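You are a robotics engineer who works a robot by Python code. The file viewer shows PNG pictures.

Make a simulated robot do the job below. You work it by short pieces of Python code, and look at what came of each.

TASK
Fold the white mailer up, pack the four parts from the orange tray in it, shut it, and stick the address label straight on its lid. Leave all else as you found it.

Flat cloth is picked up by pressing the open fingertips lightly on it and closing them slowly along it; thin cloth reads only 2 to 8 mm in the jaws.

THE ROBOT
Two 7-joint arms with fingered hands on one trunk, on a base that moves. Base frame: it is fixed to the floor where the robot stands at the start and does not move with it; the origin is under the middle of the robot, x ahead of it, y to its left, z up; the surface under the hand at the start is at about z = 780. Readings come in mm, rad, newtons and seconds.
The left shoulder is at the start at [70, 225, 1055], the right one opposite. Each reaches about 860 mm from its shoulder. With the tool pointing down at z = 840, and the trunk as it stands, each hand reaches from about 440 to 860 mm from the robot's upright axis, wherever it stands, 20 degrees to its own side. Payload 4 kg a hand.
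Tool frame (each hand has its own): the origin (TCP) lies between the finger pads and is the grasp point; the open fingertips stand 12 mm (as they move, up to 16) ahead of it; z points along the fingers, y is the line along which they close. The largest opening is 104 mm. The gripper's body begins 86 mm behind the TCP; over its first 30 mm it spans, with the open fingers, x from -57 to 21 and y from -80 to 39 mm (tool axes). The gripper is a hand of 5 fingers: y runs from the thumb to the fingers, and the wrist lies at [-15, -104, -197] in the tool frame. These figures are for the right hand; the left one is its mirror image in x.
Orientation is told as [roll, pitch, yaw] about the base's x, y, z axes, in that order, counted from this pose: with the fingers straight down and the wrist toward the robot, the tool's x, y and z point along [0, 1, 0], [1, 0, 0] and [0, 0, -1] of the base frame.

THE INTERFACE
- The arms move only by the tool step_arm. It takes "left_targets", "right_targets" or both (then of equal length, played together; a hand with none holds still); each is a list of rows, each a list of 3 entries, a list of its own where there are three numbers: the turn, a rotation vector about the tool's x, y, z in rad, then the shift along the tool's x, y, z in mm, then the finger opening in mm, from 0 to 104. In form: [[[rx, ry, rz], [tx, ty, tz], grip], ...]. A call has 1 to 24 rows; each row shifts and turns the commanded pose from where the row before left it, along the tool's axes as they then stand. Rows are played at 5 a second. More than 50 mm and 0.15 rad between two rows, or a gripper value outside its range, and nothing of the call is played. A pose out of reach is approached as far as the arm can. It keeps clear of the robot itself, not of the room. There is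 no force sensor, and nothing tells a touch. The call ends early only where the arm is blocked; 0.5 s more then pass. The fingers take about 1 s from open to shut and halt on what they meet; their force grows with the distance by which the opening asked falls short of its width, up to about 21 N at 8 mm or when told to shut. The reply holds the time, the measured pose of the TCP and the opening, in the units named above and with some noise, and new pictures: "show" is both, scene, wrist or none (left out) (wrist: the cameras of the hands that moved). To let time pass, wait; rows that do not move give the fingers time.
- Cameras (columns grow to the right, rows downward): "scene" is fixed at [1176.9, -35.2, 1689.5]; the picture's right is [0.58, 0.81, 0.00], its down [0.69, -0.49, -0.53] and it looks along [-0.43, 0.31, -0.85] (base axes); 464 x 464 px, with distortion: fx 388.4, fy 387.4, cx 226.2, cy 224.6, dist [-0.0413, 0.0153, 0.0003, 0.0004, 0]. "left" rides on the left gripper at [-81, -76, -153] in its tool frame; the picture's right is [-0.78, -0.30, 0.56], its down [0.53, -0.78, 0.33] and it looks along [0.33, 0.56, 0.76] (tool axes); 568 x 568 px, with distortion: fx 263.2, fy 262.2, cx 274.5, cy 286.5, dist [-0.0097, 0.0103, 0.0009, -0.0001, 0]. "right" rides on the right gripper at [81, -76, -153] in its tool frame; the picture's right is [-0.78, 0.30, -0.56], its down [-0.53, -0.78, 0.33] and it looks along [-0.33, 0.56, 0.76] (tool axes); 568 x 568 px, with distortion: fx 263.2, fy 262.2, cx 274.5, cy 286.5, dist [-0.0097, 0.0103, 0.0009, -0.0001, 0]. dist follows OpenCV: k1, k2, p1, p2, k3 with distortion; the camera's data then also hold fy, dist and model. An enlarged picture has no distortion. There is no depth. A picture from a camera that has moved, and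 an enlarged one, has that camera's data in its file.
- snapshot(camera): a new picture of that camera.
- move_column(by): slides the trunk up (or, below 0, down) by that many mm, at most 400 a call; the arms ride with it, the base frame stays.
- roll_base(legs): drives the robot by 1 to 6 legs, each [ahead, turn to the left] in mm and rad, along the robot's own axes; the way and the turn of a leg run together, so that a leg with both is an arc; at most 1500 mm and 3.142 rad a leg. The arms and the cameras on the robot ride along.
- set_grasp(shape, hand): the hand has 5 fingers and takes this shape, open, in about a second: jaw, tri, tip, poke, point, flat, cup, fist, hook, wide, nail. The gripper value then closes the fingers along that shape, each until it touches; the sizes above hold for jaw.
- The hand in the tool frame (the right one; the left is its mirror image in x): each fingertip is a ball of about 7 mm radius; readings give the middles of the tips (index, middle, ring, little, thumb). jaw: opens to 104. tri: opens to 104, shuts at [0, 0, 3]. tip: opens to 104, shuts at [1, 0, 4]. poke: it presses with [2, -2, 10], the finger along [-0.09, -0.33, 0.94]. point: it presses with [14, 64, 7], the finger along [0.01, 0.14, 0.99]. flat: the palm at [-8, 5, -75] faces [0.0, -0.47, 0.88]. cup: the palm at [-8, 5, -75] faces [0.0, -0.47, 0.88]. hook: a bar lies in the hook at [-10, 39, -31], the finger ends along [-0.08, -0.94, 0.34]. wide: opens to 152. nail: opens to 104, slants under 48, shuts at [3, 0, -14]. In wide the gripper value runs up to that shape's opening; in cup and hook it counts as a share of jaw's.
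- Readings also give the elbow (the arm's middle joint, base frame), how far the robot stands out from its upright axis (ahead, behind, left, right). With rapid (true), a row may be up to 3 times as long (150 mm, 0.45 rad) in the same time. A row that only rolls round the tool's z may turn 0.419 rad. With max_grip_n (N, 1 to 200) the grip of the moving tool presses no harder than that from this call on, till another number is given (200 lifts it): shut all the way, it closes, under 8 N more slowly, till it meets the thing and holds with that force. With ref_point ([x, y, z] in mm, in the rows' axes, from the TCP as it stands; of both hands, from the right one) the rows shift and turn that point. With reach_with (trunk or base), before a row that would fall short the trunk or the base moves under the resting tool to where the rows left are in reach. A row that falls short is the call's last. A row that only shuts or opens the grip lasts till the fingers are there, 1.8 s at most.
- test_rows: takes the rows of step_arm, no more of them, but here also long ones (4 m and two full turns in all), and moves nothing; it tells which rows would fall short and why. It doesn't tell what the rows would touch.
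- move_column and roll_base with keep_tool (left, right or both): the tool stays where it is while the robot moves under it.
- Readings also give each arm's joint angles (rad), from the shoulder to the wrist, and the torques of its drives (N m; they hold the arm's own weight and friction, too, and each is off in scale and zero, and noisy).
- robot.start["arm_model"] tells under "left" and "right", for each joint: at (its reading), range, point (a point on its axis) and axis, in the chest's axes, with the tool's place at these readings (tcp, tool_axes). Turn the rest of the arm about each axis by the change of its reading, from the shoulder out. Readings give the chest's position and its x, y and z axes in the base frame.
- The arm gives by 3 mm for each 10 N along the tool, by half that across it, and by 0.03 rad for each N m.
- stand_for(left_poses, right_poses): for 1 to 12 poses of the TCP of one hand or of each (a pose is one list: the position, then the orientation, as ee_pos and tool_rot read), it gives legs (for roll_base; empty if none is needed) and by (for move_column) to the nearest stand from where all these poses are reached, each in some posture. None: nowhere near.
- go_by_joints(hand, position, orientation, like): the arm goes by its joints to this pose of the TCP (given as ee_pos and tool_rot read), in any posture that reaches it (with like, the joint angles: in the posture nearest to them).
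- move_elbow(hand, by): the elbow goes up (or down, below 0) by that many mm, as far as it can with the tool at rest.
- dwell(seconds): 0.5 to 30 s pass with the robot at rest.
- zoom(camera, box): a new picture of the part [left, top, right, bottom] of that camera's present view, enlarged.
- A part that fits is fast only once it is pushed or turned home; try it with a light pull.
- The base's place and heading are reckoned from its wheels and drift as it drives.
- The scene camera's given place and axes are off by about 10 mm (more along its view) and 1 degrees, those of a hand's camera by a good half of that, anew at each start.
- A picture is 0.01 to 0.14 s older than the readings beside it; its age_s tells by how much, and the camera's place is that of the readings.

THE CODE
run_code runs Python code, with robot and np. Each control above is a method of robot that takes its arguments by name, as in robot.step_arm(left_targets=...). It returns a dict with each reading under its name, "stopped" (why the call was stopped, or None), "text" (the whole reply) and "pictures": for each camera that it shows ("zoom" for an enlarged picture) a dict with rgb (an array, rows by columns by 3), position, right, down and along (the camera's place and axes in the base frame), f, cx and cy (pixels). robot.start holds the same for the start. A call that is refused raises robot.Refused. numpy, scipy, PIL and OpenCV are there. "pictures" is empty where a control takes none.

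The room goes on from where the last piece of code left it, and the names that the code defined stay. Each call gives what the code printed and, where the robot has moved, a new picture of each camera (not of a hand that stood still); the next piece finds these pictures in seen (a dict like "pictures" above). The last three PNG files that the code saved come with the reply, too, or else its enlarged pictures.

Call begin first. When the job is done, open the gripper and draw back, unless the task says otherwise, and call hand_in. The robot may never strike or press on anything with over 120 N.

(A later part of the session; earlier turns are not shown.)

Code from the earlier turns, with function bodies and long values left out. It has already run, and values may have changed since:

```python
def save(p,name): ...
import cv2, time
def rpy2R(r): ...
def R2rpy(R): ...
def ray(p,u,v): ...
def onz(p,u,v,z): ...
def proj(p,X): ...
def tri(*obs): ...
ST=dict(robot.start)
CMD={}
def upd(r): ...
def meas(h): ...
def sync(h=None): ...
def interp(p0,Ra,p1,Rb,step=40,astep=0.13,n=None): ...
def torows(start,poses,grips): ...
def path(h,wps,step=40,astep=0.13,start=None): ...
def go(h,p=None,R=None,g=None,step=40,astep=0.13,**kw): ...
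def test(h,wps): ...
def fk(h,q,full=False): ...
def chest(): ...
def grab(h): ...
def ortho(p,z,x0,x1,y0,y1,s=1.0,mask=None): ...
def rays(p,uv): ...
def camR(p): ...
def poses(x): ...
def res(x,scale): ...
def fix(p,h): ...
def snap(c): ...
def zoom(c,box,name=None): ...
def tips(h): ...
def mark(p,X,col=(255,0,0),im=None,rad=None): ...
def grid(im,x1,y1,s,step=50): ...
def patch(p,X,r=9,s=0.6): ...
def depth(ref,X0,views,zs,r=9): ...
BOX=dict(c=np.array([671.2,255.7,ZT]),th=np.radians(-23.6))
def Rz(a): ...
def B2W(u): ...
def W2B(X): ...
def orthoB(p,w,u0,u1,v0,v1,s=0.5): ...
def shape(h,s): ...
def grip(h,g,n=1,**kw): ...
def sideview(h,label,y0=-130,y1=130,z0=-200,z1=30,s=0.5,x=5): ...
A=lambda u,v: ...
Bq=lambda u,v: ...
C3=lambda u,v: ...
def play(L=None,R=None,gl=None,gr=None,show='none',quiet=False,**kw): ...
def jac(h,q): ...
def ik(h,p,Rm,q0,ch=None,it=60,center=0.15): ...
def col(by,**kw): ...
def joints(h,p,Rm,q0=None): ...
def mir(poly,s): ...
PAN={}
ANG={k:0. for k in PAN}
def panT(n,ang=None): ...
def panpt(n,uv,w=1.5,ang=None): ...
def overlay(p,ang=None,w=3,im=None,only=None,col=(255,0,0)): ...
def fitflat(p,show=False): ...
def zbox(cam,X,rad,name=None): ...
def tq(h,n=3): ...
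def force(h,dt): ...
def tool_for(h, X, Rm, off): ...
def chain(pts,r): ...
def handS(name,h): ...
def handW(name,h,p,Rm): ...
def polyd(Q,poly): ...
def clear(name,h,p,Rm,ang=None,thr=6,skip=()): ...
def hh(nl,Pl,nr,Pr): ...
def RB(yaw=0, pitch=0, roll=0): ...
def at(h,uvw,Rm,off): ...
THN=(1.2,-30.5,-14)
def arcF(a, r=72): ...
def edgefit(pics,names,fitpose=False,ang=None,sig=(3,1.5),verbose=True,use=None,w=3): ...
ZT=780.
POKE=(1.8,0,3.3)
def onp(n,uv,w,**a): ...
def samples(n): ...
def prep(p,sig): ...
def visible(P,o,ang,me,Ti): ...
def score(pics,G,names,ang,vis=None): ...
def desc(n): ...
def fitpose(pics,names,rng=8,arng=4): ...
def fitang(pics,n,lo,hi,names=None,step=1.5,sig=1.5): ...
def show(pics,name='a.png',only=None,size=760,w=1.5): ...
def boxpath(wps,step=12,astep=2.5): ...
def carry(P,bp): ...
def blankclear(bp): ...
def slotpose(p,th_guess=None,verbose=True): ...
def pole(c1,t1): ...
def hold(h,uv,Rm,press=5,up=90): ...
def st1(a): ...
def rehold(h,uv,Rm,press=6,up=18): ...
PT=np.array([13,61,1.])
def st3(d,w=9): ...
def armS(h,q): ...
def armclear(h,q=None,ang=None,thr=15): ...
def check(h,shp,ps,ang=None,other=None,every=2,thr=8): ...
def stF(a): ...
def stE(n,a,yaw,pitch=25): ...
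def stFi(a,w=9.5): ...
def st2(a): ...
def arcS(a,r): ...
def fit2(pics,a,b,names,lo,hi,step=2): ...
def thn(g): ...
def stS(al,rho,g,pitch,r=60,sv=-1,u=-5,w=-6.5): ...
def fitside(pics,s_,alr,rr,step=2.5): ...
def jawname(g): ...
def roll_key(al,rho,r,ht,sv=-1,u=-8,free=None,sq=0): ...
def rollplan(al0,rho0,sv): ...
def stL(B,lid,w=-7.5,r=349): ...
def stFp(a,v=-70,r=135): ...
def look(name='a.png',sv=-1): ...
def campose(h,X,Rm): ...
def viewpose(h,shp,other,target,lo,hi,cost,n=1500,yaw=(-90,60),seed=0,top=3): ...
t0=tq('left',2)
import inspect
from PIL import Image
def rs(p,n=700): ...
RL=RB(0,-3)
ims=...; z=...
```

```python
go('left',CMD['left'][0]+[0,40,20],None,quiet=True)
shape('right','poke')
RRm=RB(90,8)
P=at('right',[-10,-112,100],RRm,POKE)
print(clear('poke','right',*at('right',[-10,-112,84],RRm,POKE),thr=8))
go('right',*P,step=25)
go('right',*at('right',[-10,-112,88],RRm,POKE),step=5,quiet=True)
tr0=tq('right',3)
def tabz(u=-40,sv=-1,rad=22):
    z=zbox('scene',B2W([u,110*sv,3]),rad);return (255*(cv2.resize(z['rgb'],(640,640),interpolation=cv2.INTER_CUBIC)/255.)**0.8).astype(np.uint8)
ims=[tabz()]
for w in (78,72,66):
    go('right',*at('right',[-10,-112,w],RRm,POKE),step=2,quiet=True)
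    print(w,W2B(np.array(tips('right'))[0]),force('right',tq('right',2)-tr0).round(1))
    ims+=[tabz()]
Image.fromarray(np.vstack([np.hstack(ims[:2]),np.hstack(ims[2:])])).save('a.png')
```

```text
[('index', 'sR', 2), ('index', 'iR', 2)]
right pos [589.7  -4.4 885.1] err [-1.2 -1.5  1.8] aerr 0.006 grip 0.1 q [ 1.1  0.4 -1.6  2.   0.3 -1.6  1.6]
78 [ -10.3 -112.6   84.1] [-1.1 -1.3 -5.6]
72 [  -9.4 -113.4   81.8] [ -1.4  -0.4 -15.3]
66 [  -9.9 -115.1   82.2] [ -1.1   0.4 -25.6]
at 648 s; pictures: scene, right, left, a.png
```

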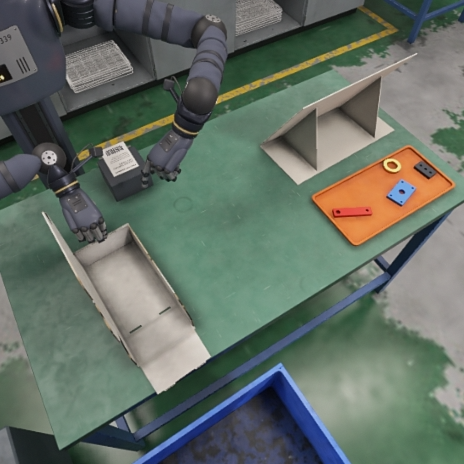

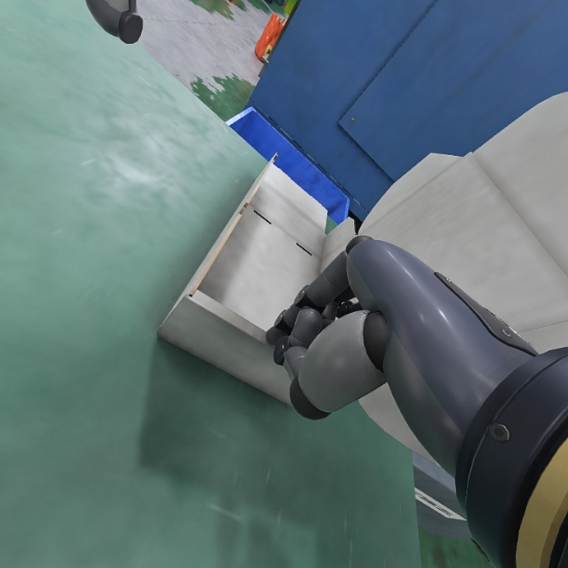

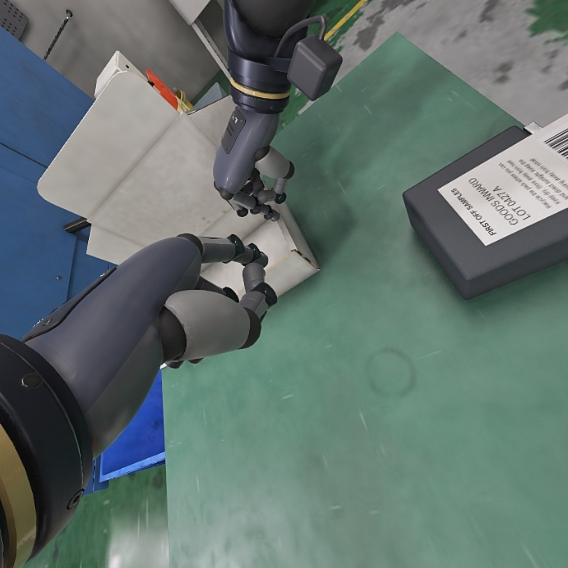

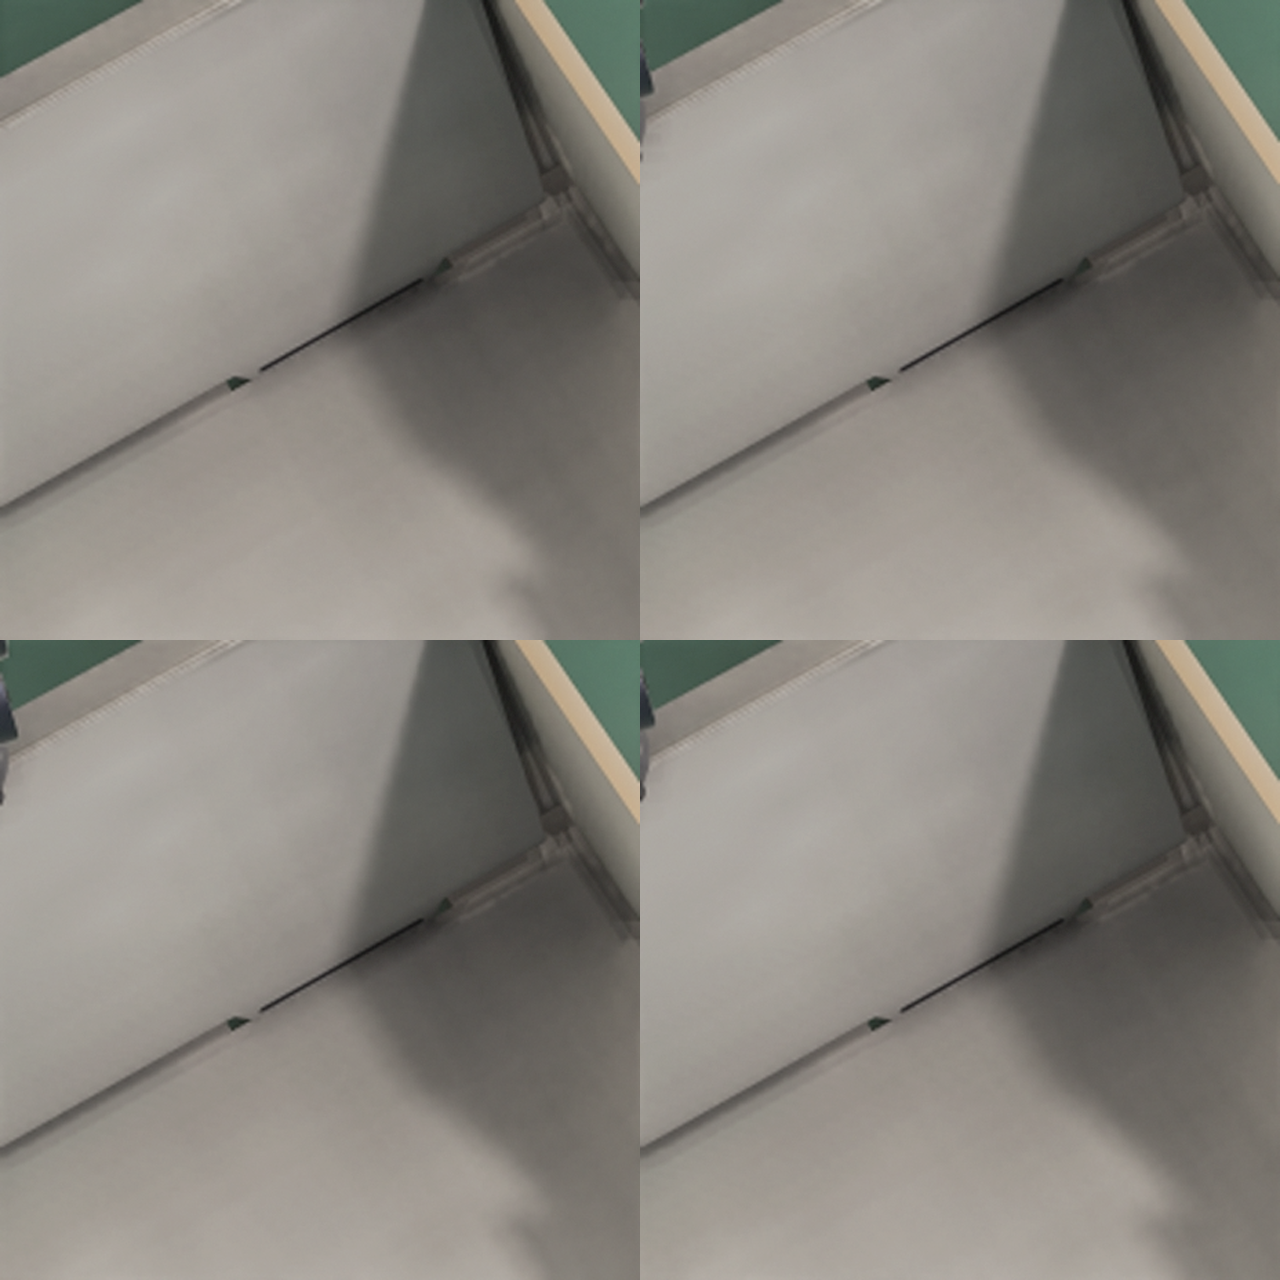

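```python
go('right',*at('right',[-10,-112,88],RRm,POKE),step=4,quiet=True)
go('right',*at('right',[-10,-109.5,88],RRm,POKE),step=4,quiet=True)
ims=[]
for v,w in ((-109,76),(-108,68),(-107.5,62)):
    go('right',*at('right',[-10,v,w],RRm,POKE),step=2,quiet=True)
    print(w,W2B(np.array(tips('right'))[0]),force('right',tq('right',2)-tr0).round(1))
    ims+=[tabz()]
go('right',*at('right',[-10,-109.5,90],RRm,POKE),step=4,quiet=True)
ims+=[tabz()]
Image.fromarray(np.vstack([np.hstack(ims[:2]),np.hstack(ims[2:])])).save('a.png')
```

```text
76 [  -9.2 -111.6   82.1] [-1.  -0.6 -4.3]
68 [  -9.3 -110.2   68.8] [-1.4 -0.2 -0. ]
62 [  -8.8 -108.3   64. ] [-0.6 -0.2  0.1]
at 660 s; pictures: scene, right, a.png
```

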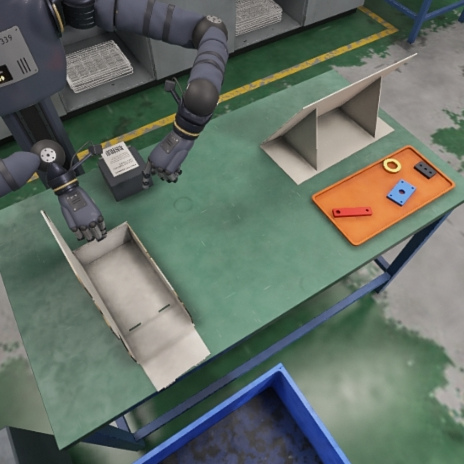

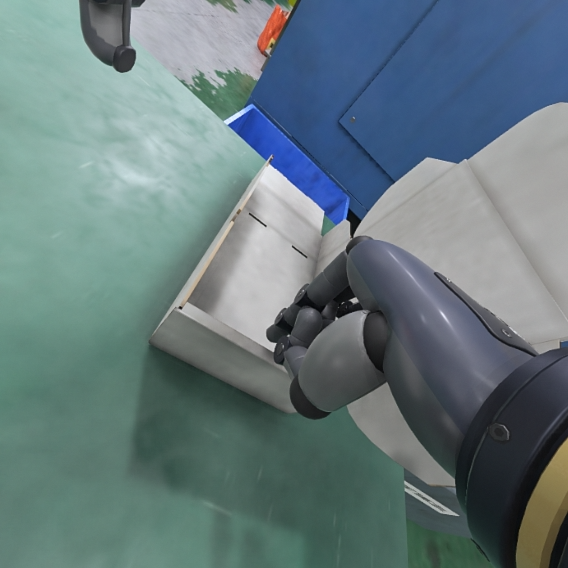

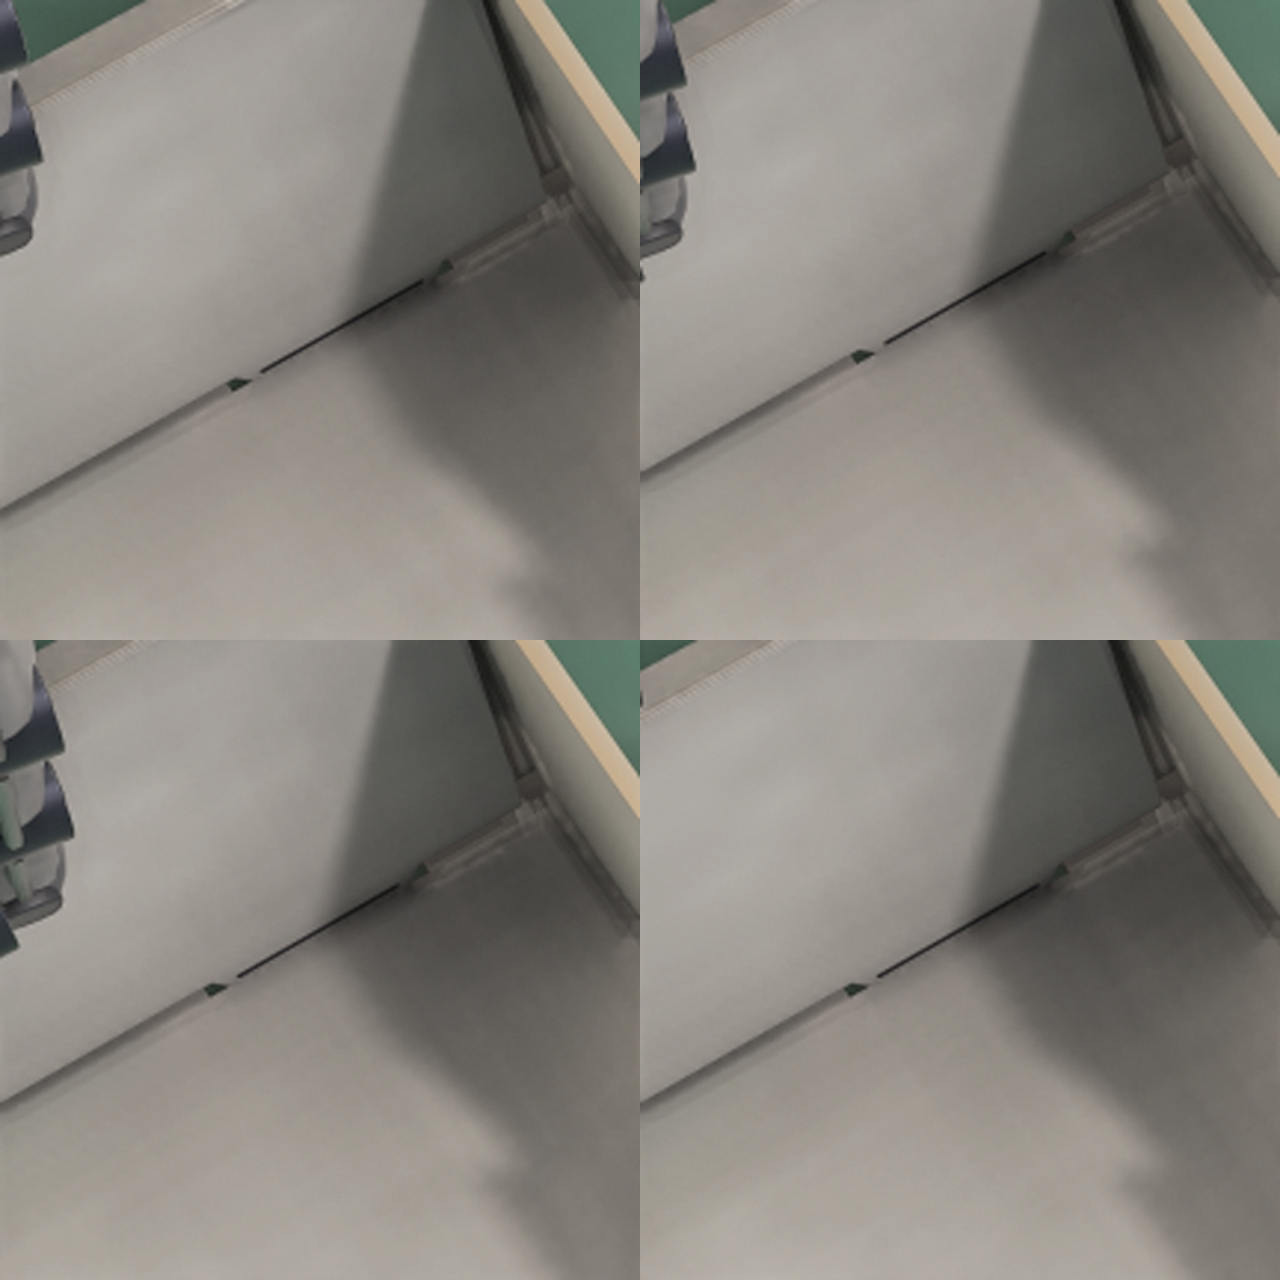

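```python
go('right',CMD['right'][0]+[-30,0,50],None,quiet=True)
S1=snap('scene');slotpose(S1)
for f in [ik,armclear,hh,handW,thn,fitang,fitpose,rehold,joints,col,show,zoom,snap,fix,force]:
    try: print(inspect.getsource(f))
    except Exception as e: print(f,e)
print({k:(v[0],) for k,v in PAN.items()})
print(ST.keys())
```

```text
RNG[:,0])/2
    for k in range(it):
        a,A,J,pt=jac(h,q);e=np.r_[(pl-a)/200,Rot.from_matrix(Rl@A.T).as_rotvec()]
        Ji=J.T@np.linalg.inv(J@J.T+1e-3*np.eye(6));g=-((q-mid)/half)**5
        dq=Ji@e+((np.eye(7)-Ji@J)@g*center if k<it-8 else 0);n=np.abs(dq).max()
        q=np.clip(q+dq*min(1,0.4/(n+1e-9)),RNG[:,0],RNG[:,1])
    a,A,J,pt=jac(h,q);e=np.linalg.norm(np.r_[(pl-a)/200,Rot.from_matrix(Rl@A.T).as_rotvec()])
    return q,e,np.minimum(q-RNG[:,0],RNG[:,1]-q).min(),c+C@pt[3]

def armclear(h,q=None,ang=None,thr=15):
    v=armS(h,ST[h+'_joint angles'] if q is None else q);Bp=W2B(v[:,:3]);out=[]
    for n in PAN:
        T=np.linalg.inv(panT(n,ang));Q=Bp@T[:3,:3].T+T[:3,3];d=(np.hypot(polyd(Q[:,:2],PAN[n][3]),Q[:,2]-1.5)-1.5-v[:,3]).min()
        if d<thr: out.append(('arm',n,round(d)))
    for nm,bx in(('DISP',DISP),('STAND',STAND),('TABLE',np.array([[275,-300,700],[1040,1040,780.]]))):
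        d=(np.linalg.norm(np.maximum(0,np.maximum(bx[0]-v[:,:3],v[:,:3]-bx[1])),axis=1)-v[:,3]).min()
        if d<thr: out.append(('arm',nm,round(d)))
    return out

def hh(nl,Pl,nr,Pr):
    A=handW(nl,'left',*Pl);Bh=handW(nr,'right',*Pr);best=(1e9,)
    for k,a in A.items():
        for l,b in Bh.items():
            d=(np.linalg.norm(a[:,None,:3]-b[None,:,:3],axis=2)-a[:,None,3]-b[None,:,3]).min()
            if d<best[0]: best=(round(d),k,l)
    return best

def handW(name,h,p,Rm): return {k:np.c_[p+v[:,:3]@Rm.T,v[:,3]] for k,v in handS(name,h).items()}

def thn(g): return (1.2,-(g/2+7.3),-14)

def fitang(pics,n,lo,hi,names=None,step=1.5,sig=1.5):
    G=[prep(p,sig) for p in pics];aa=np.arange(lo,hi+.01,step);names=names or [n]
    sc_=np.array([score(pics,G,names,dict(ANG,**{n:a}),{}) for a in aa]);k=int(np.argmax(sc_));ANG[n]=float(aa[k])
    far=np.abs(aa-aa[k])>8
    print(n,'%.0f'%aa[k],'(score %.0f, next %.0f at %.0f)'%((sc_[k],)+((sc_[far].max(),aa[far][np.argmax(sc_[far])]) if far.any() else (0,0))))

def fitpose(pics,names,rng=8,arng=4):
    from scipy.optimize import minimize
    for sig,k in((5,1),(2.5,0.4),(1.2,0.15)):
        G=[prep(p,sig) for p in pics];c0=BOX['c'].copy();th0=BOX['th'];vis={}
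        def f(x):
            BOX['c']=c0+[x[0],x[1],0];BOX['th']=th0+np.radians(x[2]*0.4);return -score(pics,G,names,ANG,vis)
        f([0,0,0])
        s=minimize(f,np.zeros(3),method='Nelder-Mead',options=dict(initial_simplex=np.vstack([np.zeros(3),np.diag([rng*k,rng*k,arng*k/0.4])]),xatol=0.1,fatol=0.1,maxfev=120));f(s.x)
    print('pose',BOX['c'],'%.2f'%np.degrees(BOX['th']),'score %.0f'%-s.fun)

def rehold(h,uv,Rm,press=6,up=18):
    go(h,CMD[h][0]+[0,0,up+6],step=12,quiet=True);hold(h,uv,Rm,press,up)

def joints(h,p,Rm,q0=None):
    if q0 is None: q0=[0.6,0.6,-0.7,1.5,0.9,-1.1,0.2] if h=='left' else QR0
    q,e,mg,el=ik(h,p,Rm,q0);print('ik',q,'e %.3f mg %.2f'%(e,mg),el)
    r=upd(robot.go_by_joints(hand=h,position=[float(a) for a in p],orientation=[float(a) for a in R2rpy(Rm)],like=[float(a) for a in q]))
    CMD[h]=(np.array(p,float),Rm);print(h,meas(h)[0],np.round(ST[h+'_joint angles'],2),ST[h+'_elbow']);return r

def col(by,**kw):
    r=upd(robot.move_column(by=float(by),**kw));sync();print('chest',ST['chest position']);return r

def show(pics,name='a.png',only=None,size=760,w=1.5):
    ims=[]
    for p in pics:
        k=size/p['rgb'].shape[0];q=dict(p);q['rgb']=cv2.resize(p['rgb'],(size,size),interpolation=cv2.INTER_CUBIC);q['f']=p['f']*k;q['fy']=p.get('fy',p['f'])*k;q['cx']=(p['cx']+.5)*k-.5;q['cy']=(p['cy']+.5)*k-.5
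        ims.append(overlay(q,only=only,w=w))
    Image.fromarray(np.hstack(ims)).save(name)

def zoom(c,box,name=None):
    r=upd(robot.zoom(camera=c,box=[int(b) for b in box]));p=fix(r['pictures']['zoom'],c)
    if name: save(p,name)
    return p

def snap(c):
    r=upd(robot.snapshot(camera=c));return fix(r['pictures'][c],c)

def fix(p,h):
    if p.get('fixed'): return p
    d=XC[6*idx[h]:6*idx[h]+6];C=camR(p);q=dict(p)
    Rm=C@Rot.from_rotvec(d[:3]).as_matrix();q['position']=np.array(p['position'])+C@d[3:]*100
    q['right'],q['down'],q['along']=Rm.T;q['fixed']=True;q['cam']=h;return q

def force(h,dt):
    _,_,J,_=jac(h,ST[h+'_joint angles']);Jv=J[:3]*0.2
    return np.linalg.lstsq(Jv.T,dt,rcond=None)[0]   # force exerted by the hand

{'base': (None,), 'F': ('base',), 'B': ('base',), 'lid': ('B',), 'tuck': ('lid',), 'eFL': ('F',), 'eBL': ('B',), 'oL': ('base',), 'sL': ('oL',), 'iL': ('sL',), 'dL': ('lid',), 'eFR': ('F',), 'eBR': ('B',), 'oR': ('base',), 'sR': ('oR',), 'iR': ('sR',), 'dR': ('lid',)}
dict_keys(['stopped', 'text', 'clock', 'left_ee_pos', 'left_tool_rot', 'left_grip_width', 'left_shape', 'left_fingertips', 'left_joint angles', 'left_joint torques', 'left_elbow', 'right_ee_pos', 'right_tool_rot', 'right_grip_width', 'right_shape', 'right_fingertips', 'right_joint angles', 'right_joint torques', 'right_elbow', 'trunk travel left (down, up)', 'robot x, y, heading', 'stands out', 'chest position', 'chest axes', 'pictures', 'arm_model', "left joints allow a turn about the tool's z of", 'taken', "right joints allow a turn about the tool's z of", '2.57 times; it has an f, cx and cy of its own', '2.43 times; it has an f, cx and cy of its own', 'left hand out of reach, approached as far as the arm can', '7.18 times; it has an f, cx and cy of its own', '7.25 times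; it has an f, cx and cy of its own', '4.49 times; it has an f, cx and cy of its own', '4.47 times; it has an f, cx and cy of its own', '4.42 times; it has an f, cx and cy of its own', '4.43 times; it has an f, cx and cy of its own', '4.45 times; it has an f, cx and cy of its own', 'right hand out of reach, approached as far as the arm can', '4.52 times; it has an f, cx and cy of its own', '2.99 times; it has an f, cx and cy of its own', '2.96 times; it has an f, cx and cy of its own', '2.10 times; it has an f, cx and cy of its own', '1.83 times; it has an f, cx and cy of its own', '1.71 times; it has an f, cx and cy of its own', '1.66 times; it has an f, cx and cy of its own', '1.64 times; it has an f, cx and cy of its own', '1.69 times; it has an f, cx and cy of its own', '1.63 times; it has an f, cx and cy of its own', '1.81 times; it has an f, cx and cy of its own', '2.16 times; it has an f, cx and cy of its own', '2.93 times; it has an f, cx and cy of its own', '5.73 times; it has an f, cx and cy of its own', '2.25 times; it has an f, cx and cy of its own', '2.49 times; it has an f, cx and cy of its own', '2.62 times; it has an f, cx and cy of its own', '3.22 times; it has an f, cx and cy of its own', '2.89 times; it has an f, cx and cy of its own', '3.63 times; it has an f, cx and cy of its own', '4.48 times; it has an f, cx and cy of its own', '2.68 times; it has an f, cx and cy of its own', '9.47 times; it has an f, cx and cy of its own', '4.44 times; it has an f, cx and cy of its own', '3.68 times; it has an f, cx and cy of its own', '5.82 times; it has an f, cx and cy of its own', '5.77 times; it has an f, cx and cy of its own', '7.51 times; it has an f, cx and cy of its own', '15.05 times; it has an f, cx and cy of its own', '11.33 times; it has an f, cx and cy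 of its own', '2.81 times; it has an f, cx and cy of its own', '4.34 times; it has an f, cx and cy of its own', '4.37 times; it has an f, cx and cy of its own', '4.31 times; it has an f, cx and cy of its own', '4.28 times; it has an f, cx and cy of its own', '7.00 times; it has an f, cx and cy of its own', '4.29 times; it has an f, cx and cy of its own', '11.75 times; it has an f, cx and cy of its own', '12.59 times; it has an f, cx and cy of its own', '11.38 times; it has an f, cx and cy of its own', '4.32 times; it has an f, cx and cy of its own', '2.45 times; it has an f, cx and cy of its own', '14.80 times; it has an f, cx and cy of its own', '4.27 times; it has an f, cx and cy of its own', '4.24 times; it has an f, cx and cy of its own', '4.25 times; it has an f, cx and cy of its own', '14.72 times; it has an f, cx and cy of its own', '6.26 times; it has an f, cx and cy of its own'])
at 661 s; pictures: scene, right
```

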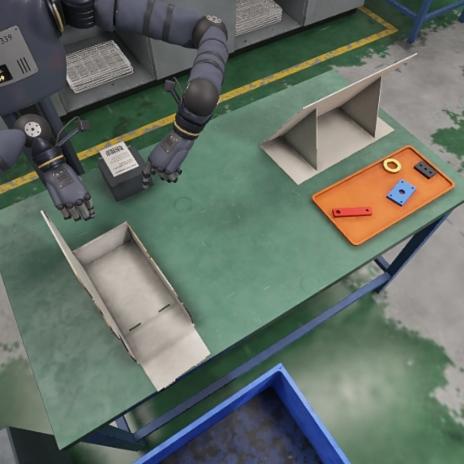

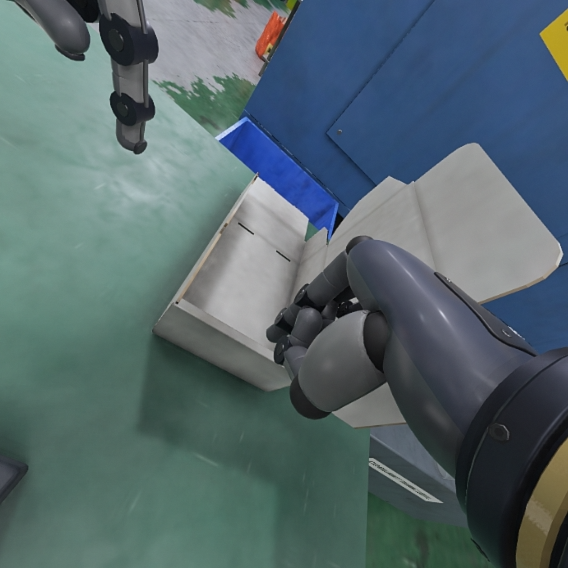

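```python
print(BOX, ST['robot x, y, heading'], ST['chest position'], ST['trunk travel left (down, up)'])
B0=dict(c=BOX['c'].copy(),th=BOX['th'])
Q0=[0.6,0.6,-0.7,1.5,0.9,-1.1,0.2]
def keysL():
    K=[at('left',[-5,283,6],RB(-90,10),THN),at('left',[-5,255,70],RB(-90,10),THN),stS(30,10,60,15,sv=1)[0],stS(90,70,60,15,sv=1)[0]]
    KA,KB=rollplan(65,45,1);K+=[k[0] for k in (KA[0],KA[-1],KB[0],KB[5],KB[10],KB[15],KB[-1])]
    return K
for th,c in ((0,(620,-60)),(0,(680,-60)),(20,(650,-40)),(30,(680,-20)),(30,(680,-100)),(45,(700,-20)),(45,(700,-100)),(60,(720,-50)),(88,(703,10))):
    BOX['c']=np.array([c[0],c[1],ZT],float);BOX['th']=np.radians(th);q=Q0;out=[]
    for P in keysL():
        q,e,mg,el=ik('left',*P,q,it=25);out.append('%.2f%s'%(mg,'!' if e>0.01 else ''))
    print(th,c,out,np.round(q,1))
BOX.update(B0)
```

```text
{'c': array([695.1,  -9.6, 780. ]), 'th': -1.5545676600246} [101.2, 4.8, -0.002] [101.1, -1.1, 1203.9] [-700.0, 240.0]
0 (620, -60) ['0.75', '0.73', '0.76', '0.77', '0.78', '0.83', '0.81', '0.83', '0.84', '0.80', '0.77'] [ 0.9  0.5 -1.1  1.5  1.3 -1.2 -0.8]
0 (680, -60) ['0.67', '0.66', '0.68', '0.66', '0.69', '0.73', '0.72', '0.74', '0.75', '0.75', '0.75'] [ 1.   0.3 -1.1  1.2  1.4 -1.3 -1. ]
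20 (650, -40) ['0.79', '0.67', '0.68', '0.84', '0.62', '0.79', '0.80', '0.81', '0.81', '0.83', '0.84'] [ 0.8  0.5 -1.   1.7  1.1 -1.2 -0.4]
30 (680, -20) ['0.68', '0.57', '0.58', '0.84', '0.53', '0.72', '0.73', '0.76', '0.77', '0.81', '0.85'] [ 0.8  0.6 -1.   1.7  1.  -1.1 -0.2]
30 (680, -100) ['0.64', '0.54', '0.56', '0.65', '0.52', '0.73', '0.75', '0.79', '0.82', '0.79', '0.76'] [ 0.8  0.4 -1.1  1.6  0.9 -1.2 -0.1]
45 (700, -20) ['0.46', '0.36', '0.38', '0.77', '0.34', '0.57', '0.59', '0.63', '0.67', '0.74', '0.78'] [ 0.7  0.5 -1.   1.7  0.8 -1.2  0.2]
45 (700, -100) ['0.46', '0.38', '0.40', '0.59', '0.37', '0.62', '0.64', '0.70', '0.75', '0.74', '0.71'] [ 0.8  0.3 -1.1  1.6  0.7 -1.2  0.3]
60 (720, -50) ['0.36', '0.28', '0.31', '0.63', '0.28', '0.54', '0.56', '0.62', '0.68', '0.76', '0.71'] [ 0.8  0.3 -1.1  1.7  0.5 -1.3  0.6]
88 (703, 10) ['0.38', '0.28', '0.30', '0.45', '0.28', '0.51', '0.53', '0.57', '0.53', '0.47', '0.37'] [ 0.4  0.1 -0.8  1.8  0.  -1.6  0.8]
at 661 s; pictures: none, as the robot has not moved
```

```python
ANG.update(F=91,B=90)
PLp=at('left',panpt('F',(-76-48,25),1.5)[0],RB(0,0),(0,0,3))
PRp=at('right',[5,-128.5,28],RB(70,0),POKE)
bp=boxpath([(620,-40,0)],step=12,astep=3)
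print(len(bp),blankclear(bp))
print(clear('jaw104','left',*PLp),clear('jaw0','left',*PLp),clear('poke','right',*PRp),hh('jaw0',PLp,'poke',PRp))
LL=carry(PLp,bp);RR_=carry(PRp,bp)
for h,ps in (('left',LL),('right',RR_)):
    q=ST[h+'_joint angles'];o=[]
    for P in ps[::4]+ps[-1:]:
        q,e,mg,el=ik(h,*P,q,it=25);o.append('%.2f%s'%(mg,'!' if e>0.01 else ''))
    print(h,o,np.round(q,1),ps[0][0],ps[-1][0])
print(ST['left_shape'],CMD['left'][0],CMD['right'][0])
```

```text
29 (87, 293)
[] [('index', 'F', -4), ('middle', 'F', -5), ('ring', 'F', -3), ('little', 'F', -2), ('thumb', 'F', -3)] [('index', 'eFR', 2), ('index', 'eBR', -8), ('index', 'oR', -9), ('index', 'sR', -7), ('index', 'iR', -9), ('middle', 'eBR', -5), ('middle', 'oR', -9), ('middle', 'sR', 0), ('middle', 'iR', -9), ('ring', 'eBR', -6), ('ring', 'oR', -9), ('ring', 'sR', -9), ('ring', 'iR', -9), ('little', 'eBR', 4), ('little', 'oR', -1), ('little', 'sR', -1), ('little', 'iR', 6), ('thumb', 'oR', -5), ('thumb', 'sR', -4), ('thumb', 'iR', 4)] (87, 'cam', 'cam')
left ['0.76', '0.88', '0.96', '0.79', '0.66', '0.57', '0.51', '0.31', '0.31'] [ 0.7  0.3 -1.3  2.   0.2 -1.7  1.3] [712.2  66.1 832.5] [544.8 -15.  832.5]
right ['0.31', '0.48', '0.46', '0.47', '0.53', '0.63', '0.77', '0.93', '0.93'] [ 1.   0.8 -1.3  1.6  1.6 -0.8 -0.7] [564.1 -26.3 811.3] [ 626.7 -169.1  811.3]
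point [602.1 200.1 966.2] [563.4  -2.9 923.3]
at 661 s; pictures: none, as the robot has not moved
```

```python
PLp=at('left',panpt('F',(-76-48,35),1.5)[0],RB(0,0),(0,0,3))
PRp=at('right',[10,-129,28],RB(70,15),PT)
bp=boxpath([(640,-40,0)],step=12,astep=3)
print(clear('point','right',*PRp),hh('jaw104',PLp,'point',PRp),blankclear(bp))
shape('right','point');shape('left','jaw');grip('left',50,quiet=True)
pl=path('left',[(PLp[0]+[0,0,110],PLp[1])]);pr=path('right',[(PRp[0]+[-25,0,110],PRp[1])])
check('left','jaw104',pl,other='point');check('right','point',pr,other='jaw104')
play(L=pl,R=pr)
play(L=path('left',[PLp],step=20),R=path('right',[(PRp[0]+[-12,0,0],PRp[1]),PRp],step=20))
grip('left',0,2)
show([zbox('scene',B2W([0,0,40]),250)])
```

```text
[('index', 'eBR', 3), ('index', 'oR', -2)] (146, 'index', 'index') (107, 293)
checked 5 q end [ 1.2  0.4 -1.1  1.   1.7 -1.3 -1. ]
  0 [535.9  -6.8 916.6] ['ik e 0.00 mg 0.11']
  2 [481.1 -14.6 903.2] ['ik e 0.21 mg 0.00']
checked 3 q end [ 1.3  0.1 -1.9  2.2  0.6 -2.   2.4]
left pos [728.1  62.6 942.4] err [-0.7 -3.6 -0.1] aerr 0.006 grip 49.9 q [ 1.2  0.4 -1.1  1.   1.7 -1.3 -1. ]
right pos [479.8 -15.3 904.9] err [-1.3 -0.7  1.7] aerr 0.006 grip 96.0 q [ 1.5  0.  -2.1  2.2  0.8 -2.   2.6]
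left pos [727.4  65.3 832.9] err [-1.4 -0.9  0.4] aerr 0.006 grip 49.9 q [ 1.1  0.3 -1.1  0.9  1.6 -1.2 -1.2]
right pos [503.3 -16.4 793.2] err [-2.8 -1.8  0. ] aerr 0.003 grip 96.0 q [ 1.3  0.1 -2.2  1.9  0.5 -1.9  2.5]
left pos [727.3  65.3 833.2] err [-1.5 -0.9  0.7] aerr 0.005 grip 0.0 q [ 1.1  0.3 -1.1  0.9  1.6 -1.2 -1.2]
at 671 s; pictures: scene, right, left, a.png
```

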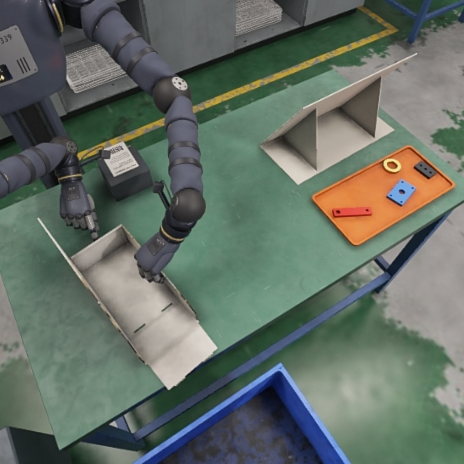

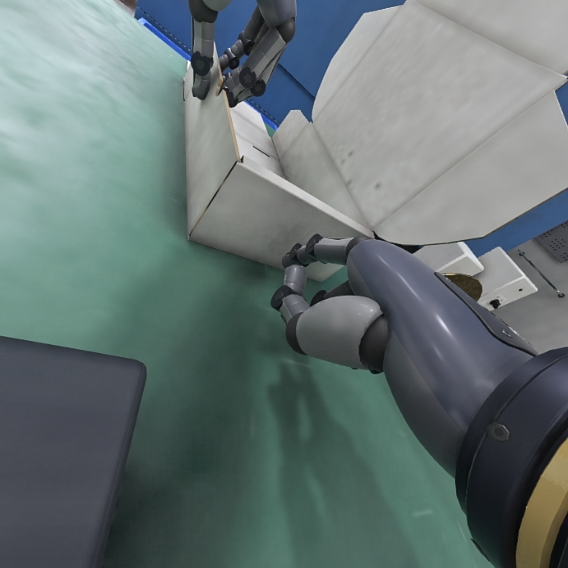

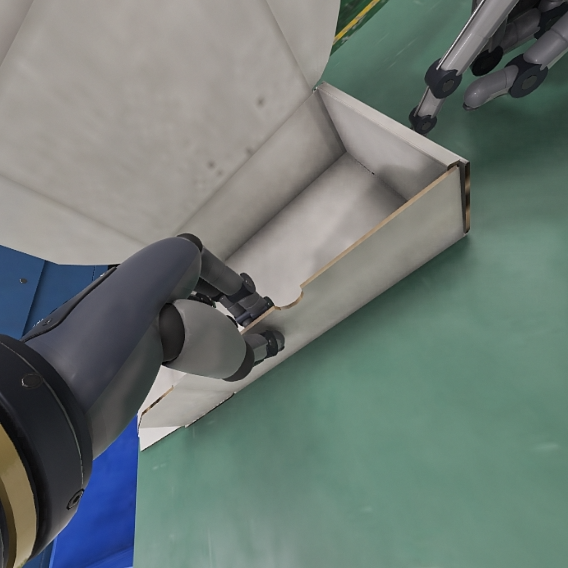

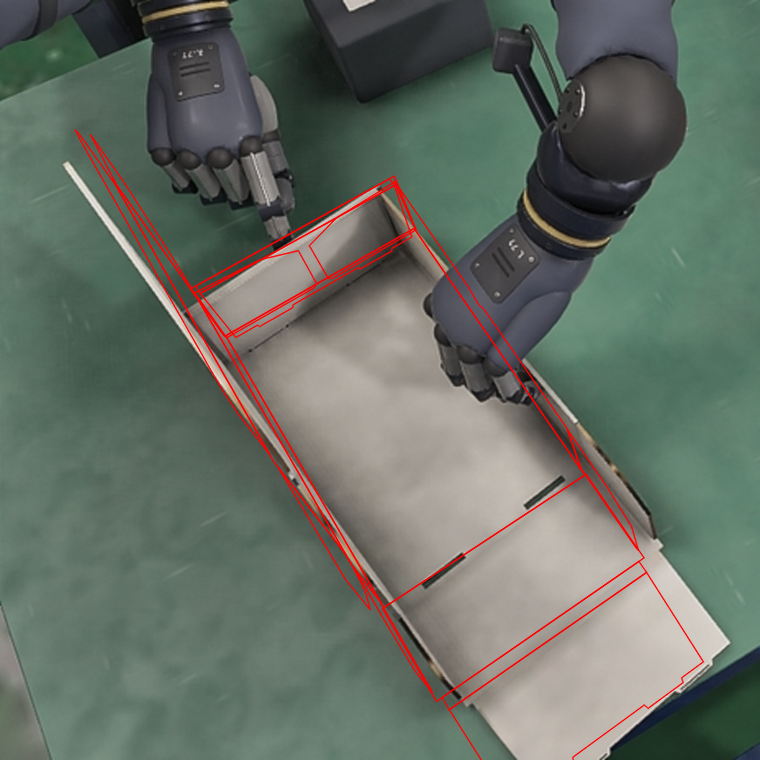

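```python
bp=boxpath([(640,-40,-2)],step=12,astep=3)
LL=carry(CMD['left'],bp);RR_=carry(CMD['right'],bp)
check('left','jaw0',LL[-1:],thr=-20);
q=ST['right_joint angles']
for P in RR_[::5]: 
    q,e,mg,el=ik('right',*P,q,it=20);print(round(e,3),round(mg,2),end='; ')
play(L=LL[:15],R=RR_[:15])
play(L=LL[15:],R=RR_[15:])
BOX['c']=bp[-1][0].copy();BOX['th']=bp[-1][1]
grip('left',50,2,quiet=True)
S1=snap('scene');slotpose(S1)
show([zbox('scene',B2W([0,40,40]),260)])
```

```text
checked 1 q end [ 0.7  0.3 -1.2  1.9  0.2 -1.6  1.2]
0.0 0.11; 0.0 0.35; 0.0 0.31; 0.0 0.4; 0.0 0.61; 0.0 0.33; left pos [636.2  52.3 833.6] err [-0.7  0.2  1.1] aerr 0.006 grip 0.0 q [ 0.9  0.6 -1.2  1.7  0.8 -1.   0.3]
right pos [ 533.6 -163.5  794.6] err [-3.  -0.9  1.4] aerr 0.008 grip 96.0 q [ 1.4  0.9 -2.3  2.2 -0.4 -0.8  1.9]
left pos [565.   -2.4 833.6] err [-1.1 -0.   1.1] aerr 0.008 grip 0.0 q [ 0.7  0.3 -1.2  1.9  0.2 -1.6  1.2]
right pos [ 631.8 -231.4  793.9] err [-3.6 -2.4  0.7] aerr 0.003 grip 96.0 q [ 1.1  1.  -1.7  1.4 -0.6  0.6  1.6]
no slots 0
at 680 s; pictures: scene, right, left, a.png
```

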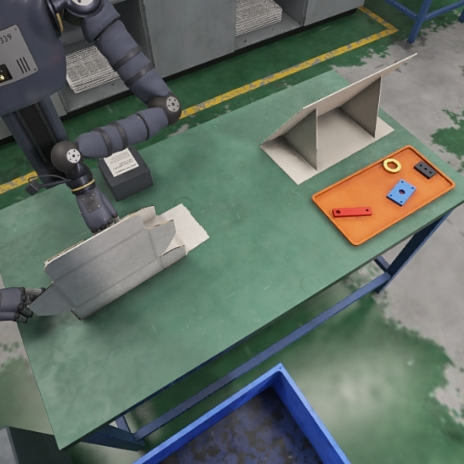

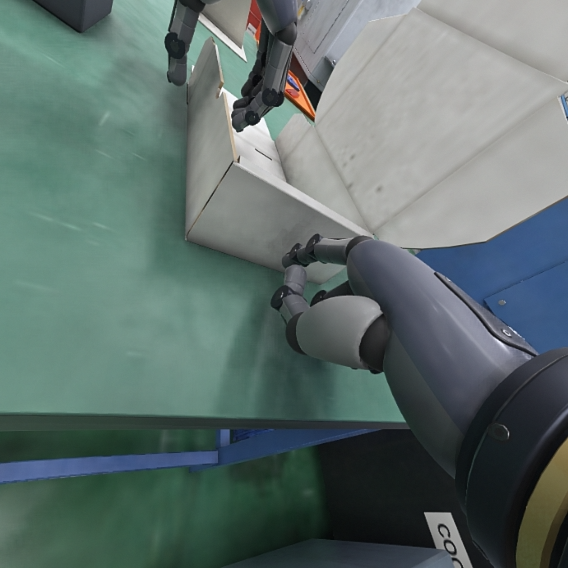

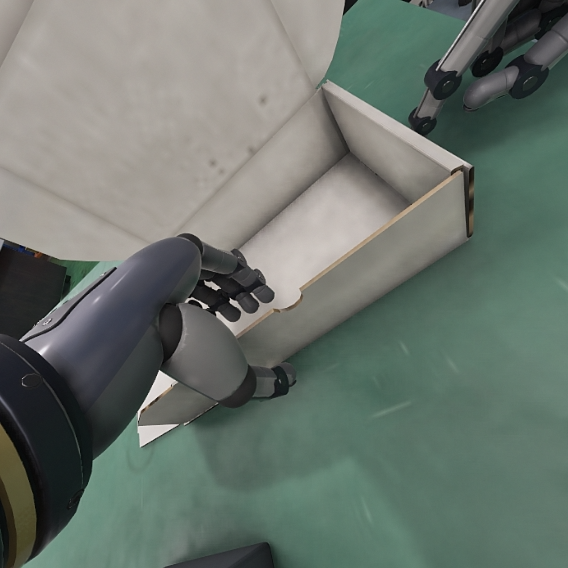

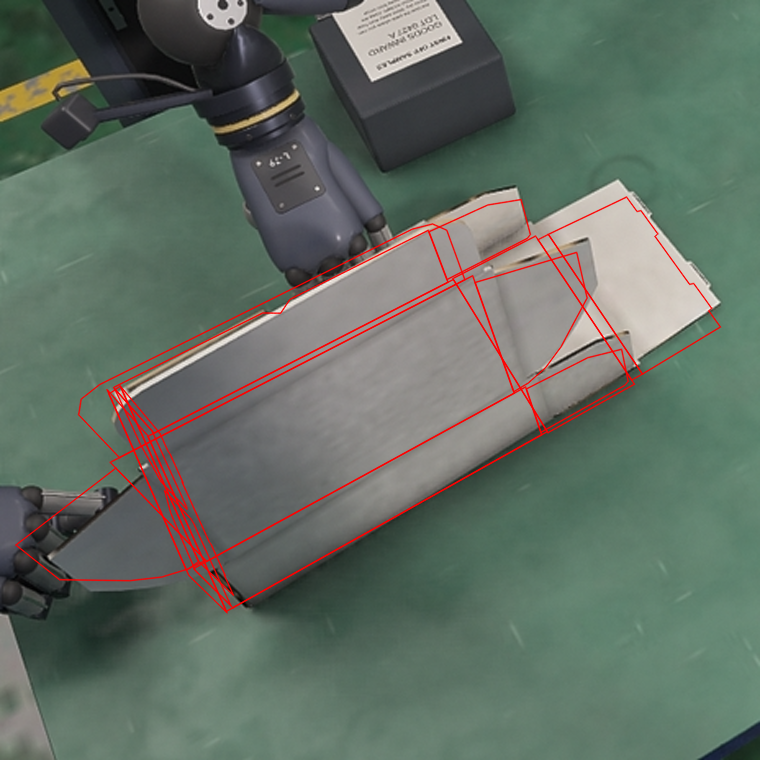

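```python
play(L=path('left',[(CMD['left'][0]+[0,0,90],None)],step=25),R=path('right',[(CMD['right'][0]+[-10,-20,0],None),(CMD['right'][0]+[-60,-20,110],None)],step=25))
pl,pr=snap('left'),snap('right');z=zbox('scene',B2W([0,40,40]),260)
fitpose([z,pl,pr],['base','oL','iL','F','oR'],rng=8,arng=4)
show([z,pl,pr],size=700)
```

```text
left pos [563.9  -4.7 922.4] err [-2.2 -2.3 -0.1] aerr 0.006 grip 49.2 q [ 0.8  0.3 -1.1  2.   0.3 -1.8  1.2]
right pos [ 570.  -250.6  903.6] err [-5.4 -1.6  0.4] aerr 0.006 grip 96.0 q [ 1.4  1.3 -1.8  1.8 -0.8  0.6  1.9]
pose [639.4 -30.9 780. ] 1.81 score 256
at 681 s; pictures: scene, right, left
```

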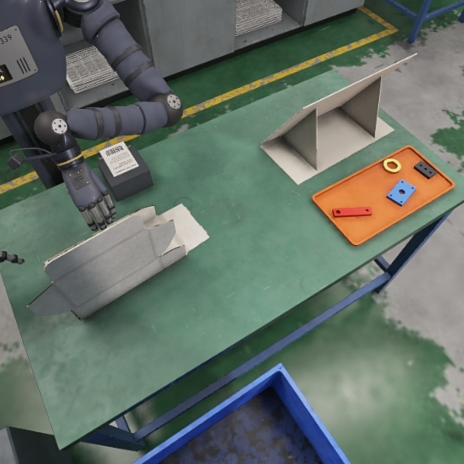

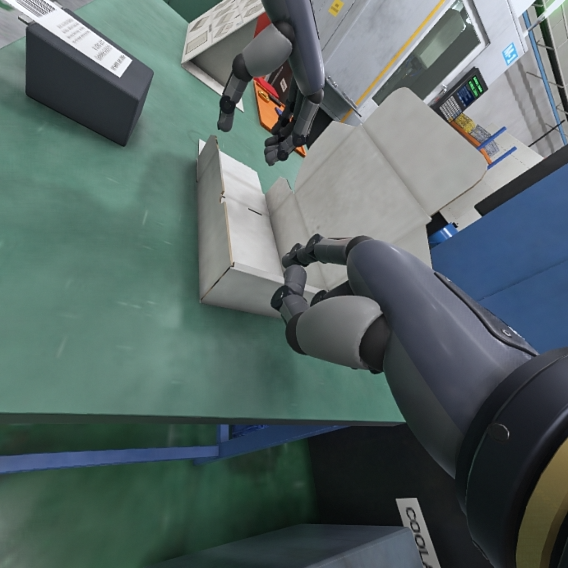

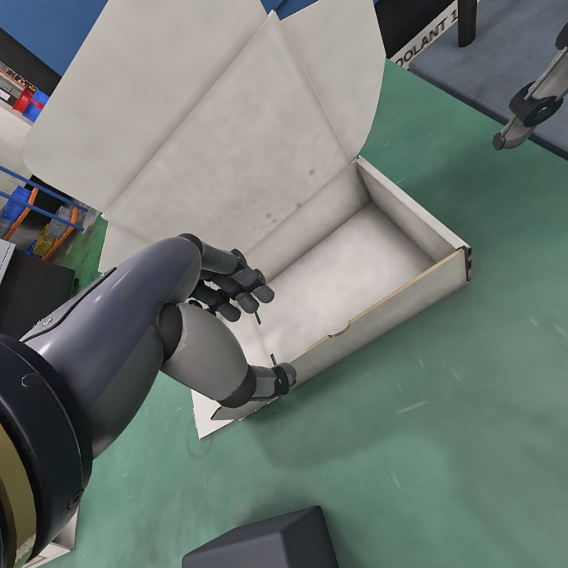

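```python
show([z,pl],size=760,name='a.png');show([pr],size=760,name='b.png')
print(ST['right_joint angles'],ST['right_elbow'])
```

```text
[1.417, 1.3, -1.827, 1.845, -0.794, 0.59, 1.899] [276.7, -537.2, 1179.9]
at 681 s; pictures: a.png, b.png
```

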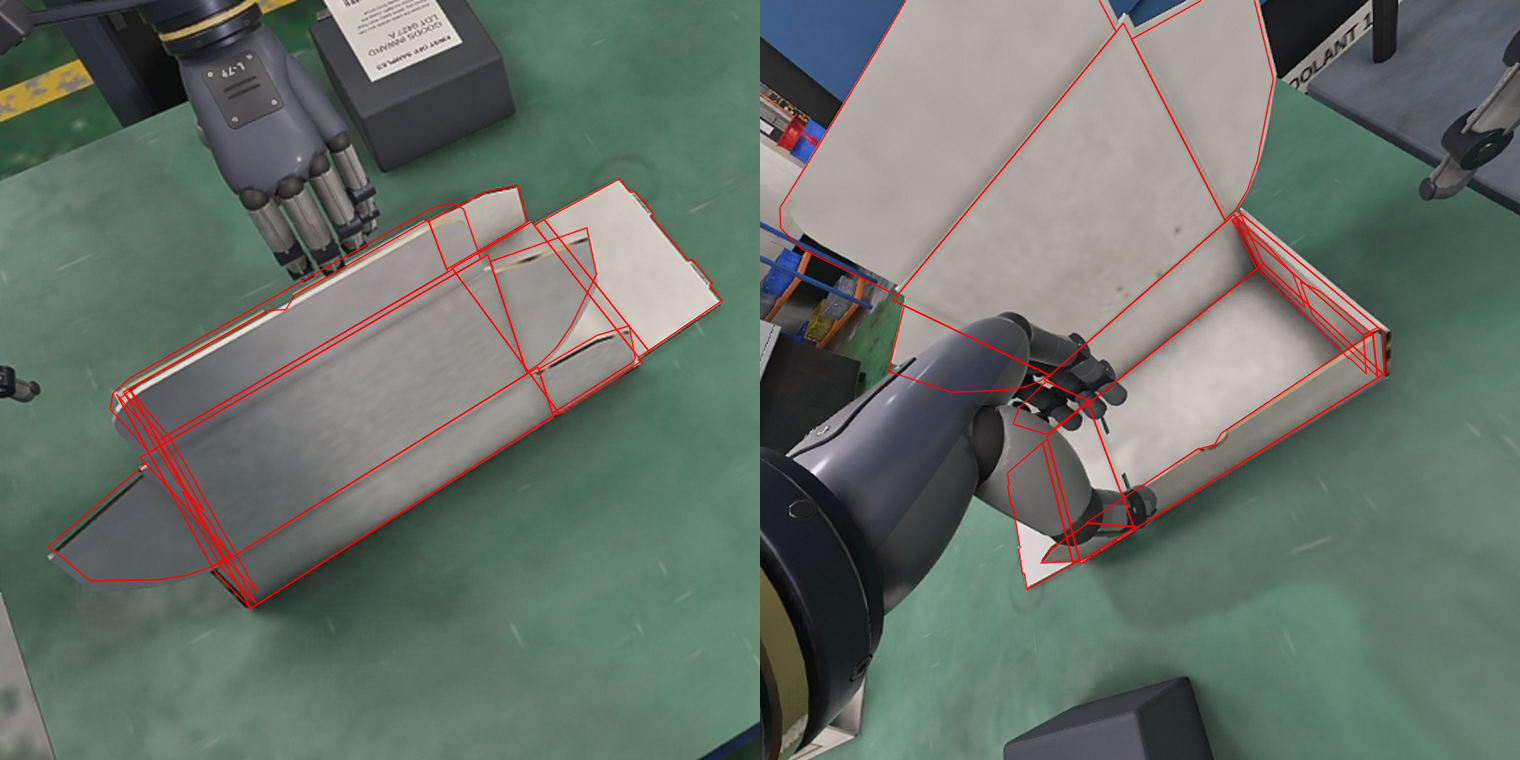

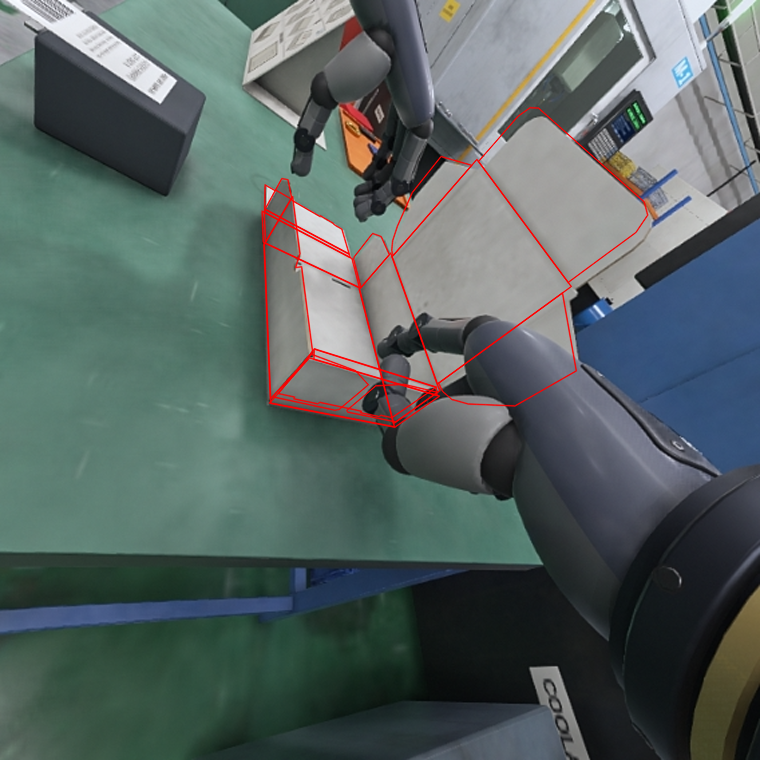

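```python
ANG.update(lid=-1)
for uv in ((0,-10),(0,20),(10,0)):
  for yaw in (45,60,75,90):
    for pitch in (0,10,20):
        P=at('right',[uv[0],uv[1],9.3],RB(yaw,pitch),POKE);c=[x for x in clear('poke','right',*P,thr=8) if not(x[0]=='index' and x[1] in('base','table'))]
        q,e,mg,el=ik('right',*P,Q0,it=25)
        if not c: print(uv,yaw,pitch,round(mg,2),armclear('right',q))
for n in ('eFL','eBL'):
  for a in (-10,0,30,60,90,120):
    ok=[]
    for yaw in (40,55,70,85,100,115,130):
        P,ang=stE(n,a,yaw,25);c=[x for x in clear('point','left',*P,ang,thr=5) if not(x[0]=='index' and x[1]==n)]
        q,e,mg,el=ik('left',*P,Q0,it=25)
        if not c and e<0.01 and mg>0.2 and not armclear('left',q,ang): ok.append(yaw)
    print(n,a,ok)
```

```text
(0, -10) 45 0 0.84 []
(0, -10) 45 10 0.84 []
(0, -10) 45 20 0.82 []
(0, -10) 60 0 0.84 []
(0, -10) 60 10 0.9 []
(0, -10) 60 20 0.95 []
(0, -10) 75 0 0.82 []
(0, -10) 75 10 0.86 []
(0, -10) 75 20 0.87 []
(0, -10) 90 0 0.77 []
(0, -10) 90 10 0.79 []
(0, -10) 90 20 0.78 []
(0, 20) 45 0 0.78 []
(0, 20) 45 10 0.83 []
(0, 20) 45 20 0.83 []
(0, 20) 60 0 0.78 []
(0, 20) 60 10 0.84 []
(0, 20) 60 20 0.9 []
(0, 20) 75 0 0.76 []
(0, 20) 75 10 0.8 []
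(0, 20) 75 20 0.83 []
(0, 20) 90 0 0.71 []
(0, 20) 90 10 0.74 []
(0, 20) 90 20 0.74 []
(10, 0) 45 10 0.86 []
(10, 0) 45 20 0.86 []
(10, 0) 60 10 0.86 []
(10, 0) 60 20 0.91 []
(10, 0) 75 20 0.84 []
eFL -10 [70, 85, 100, 115]
eFL 0 [55, 70, 85, 100, 115]
eFL 30 [55, 70, 85, 100, 115]
eFL 60 [55, 70, 85, 100, 115]
eFL 90 [70, 85, 100]
eFL 120 [70, 85, 100]
eBL -10 [40, 55, 70]
eBL 0 [40, 55, 70, 85]
eBL 30 [40, 55, 70, 85]
eBL 60 [40, 55, 70, 85, 100]
eBL 90 [55, 70, 85, 100]
eBL 120 [55, 70, 85]
at 681 s; pictures: none, as the robot has not moved
```

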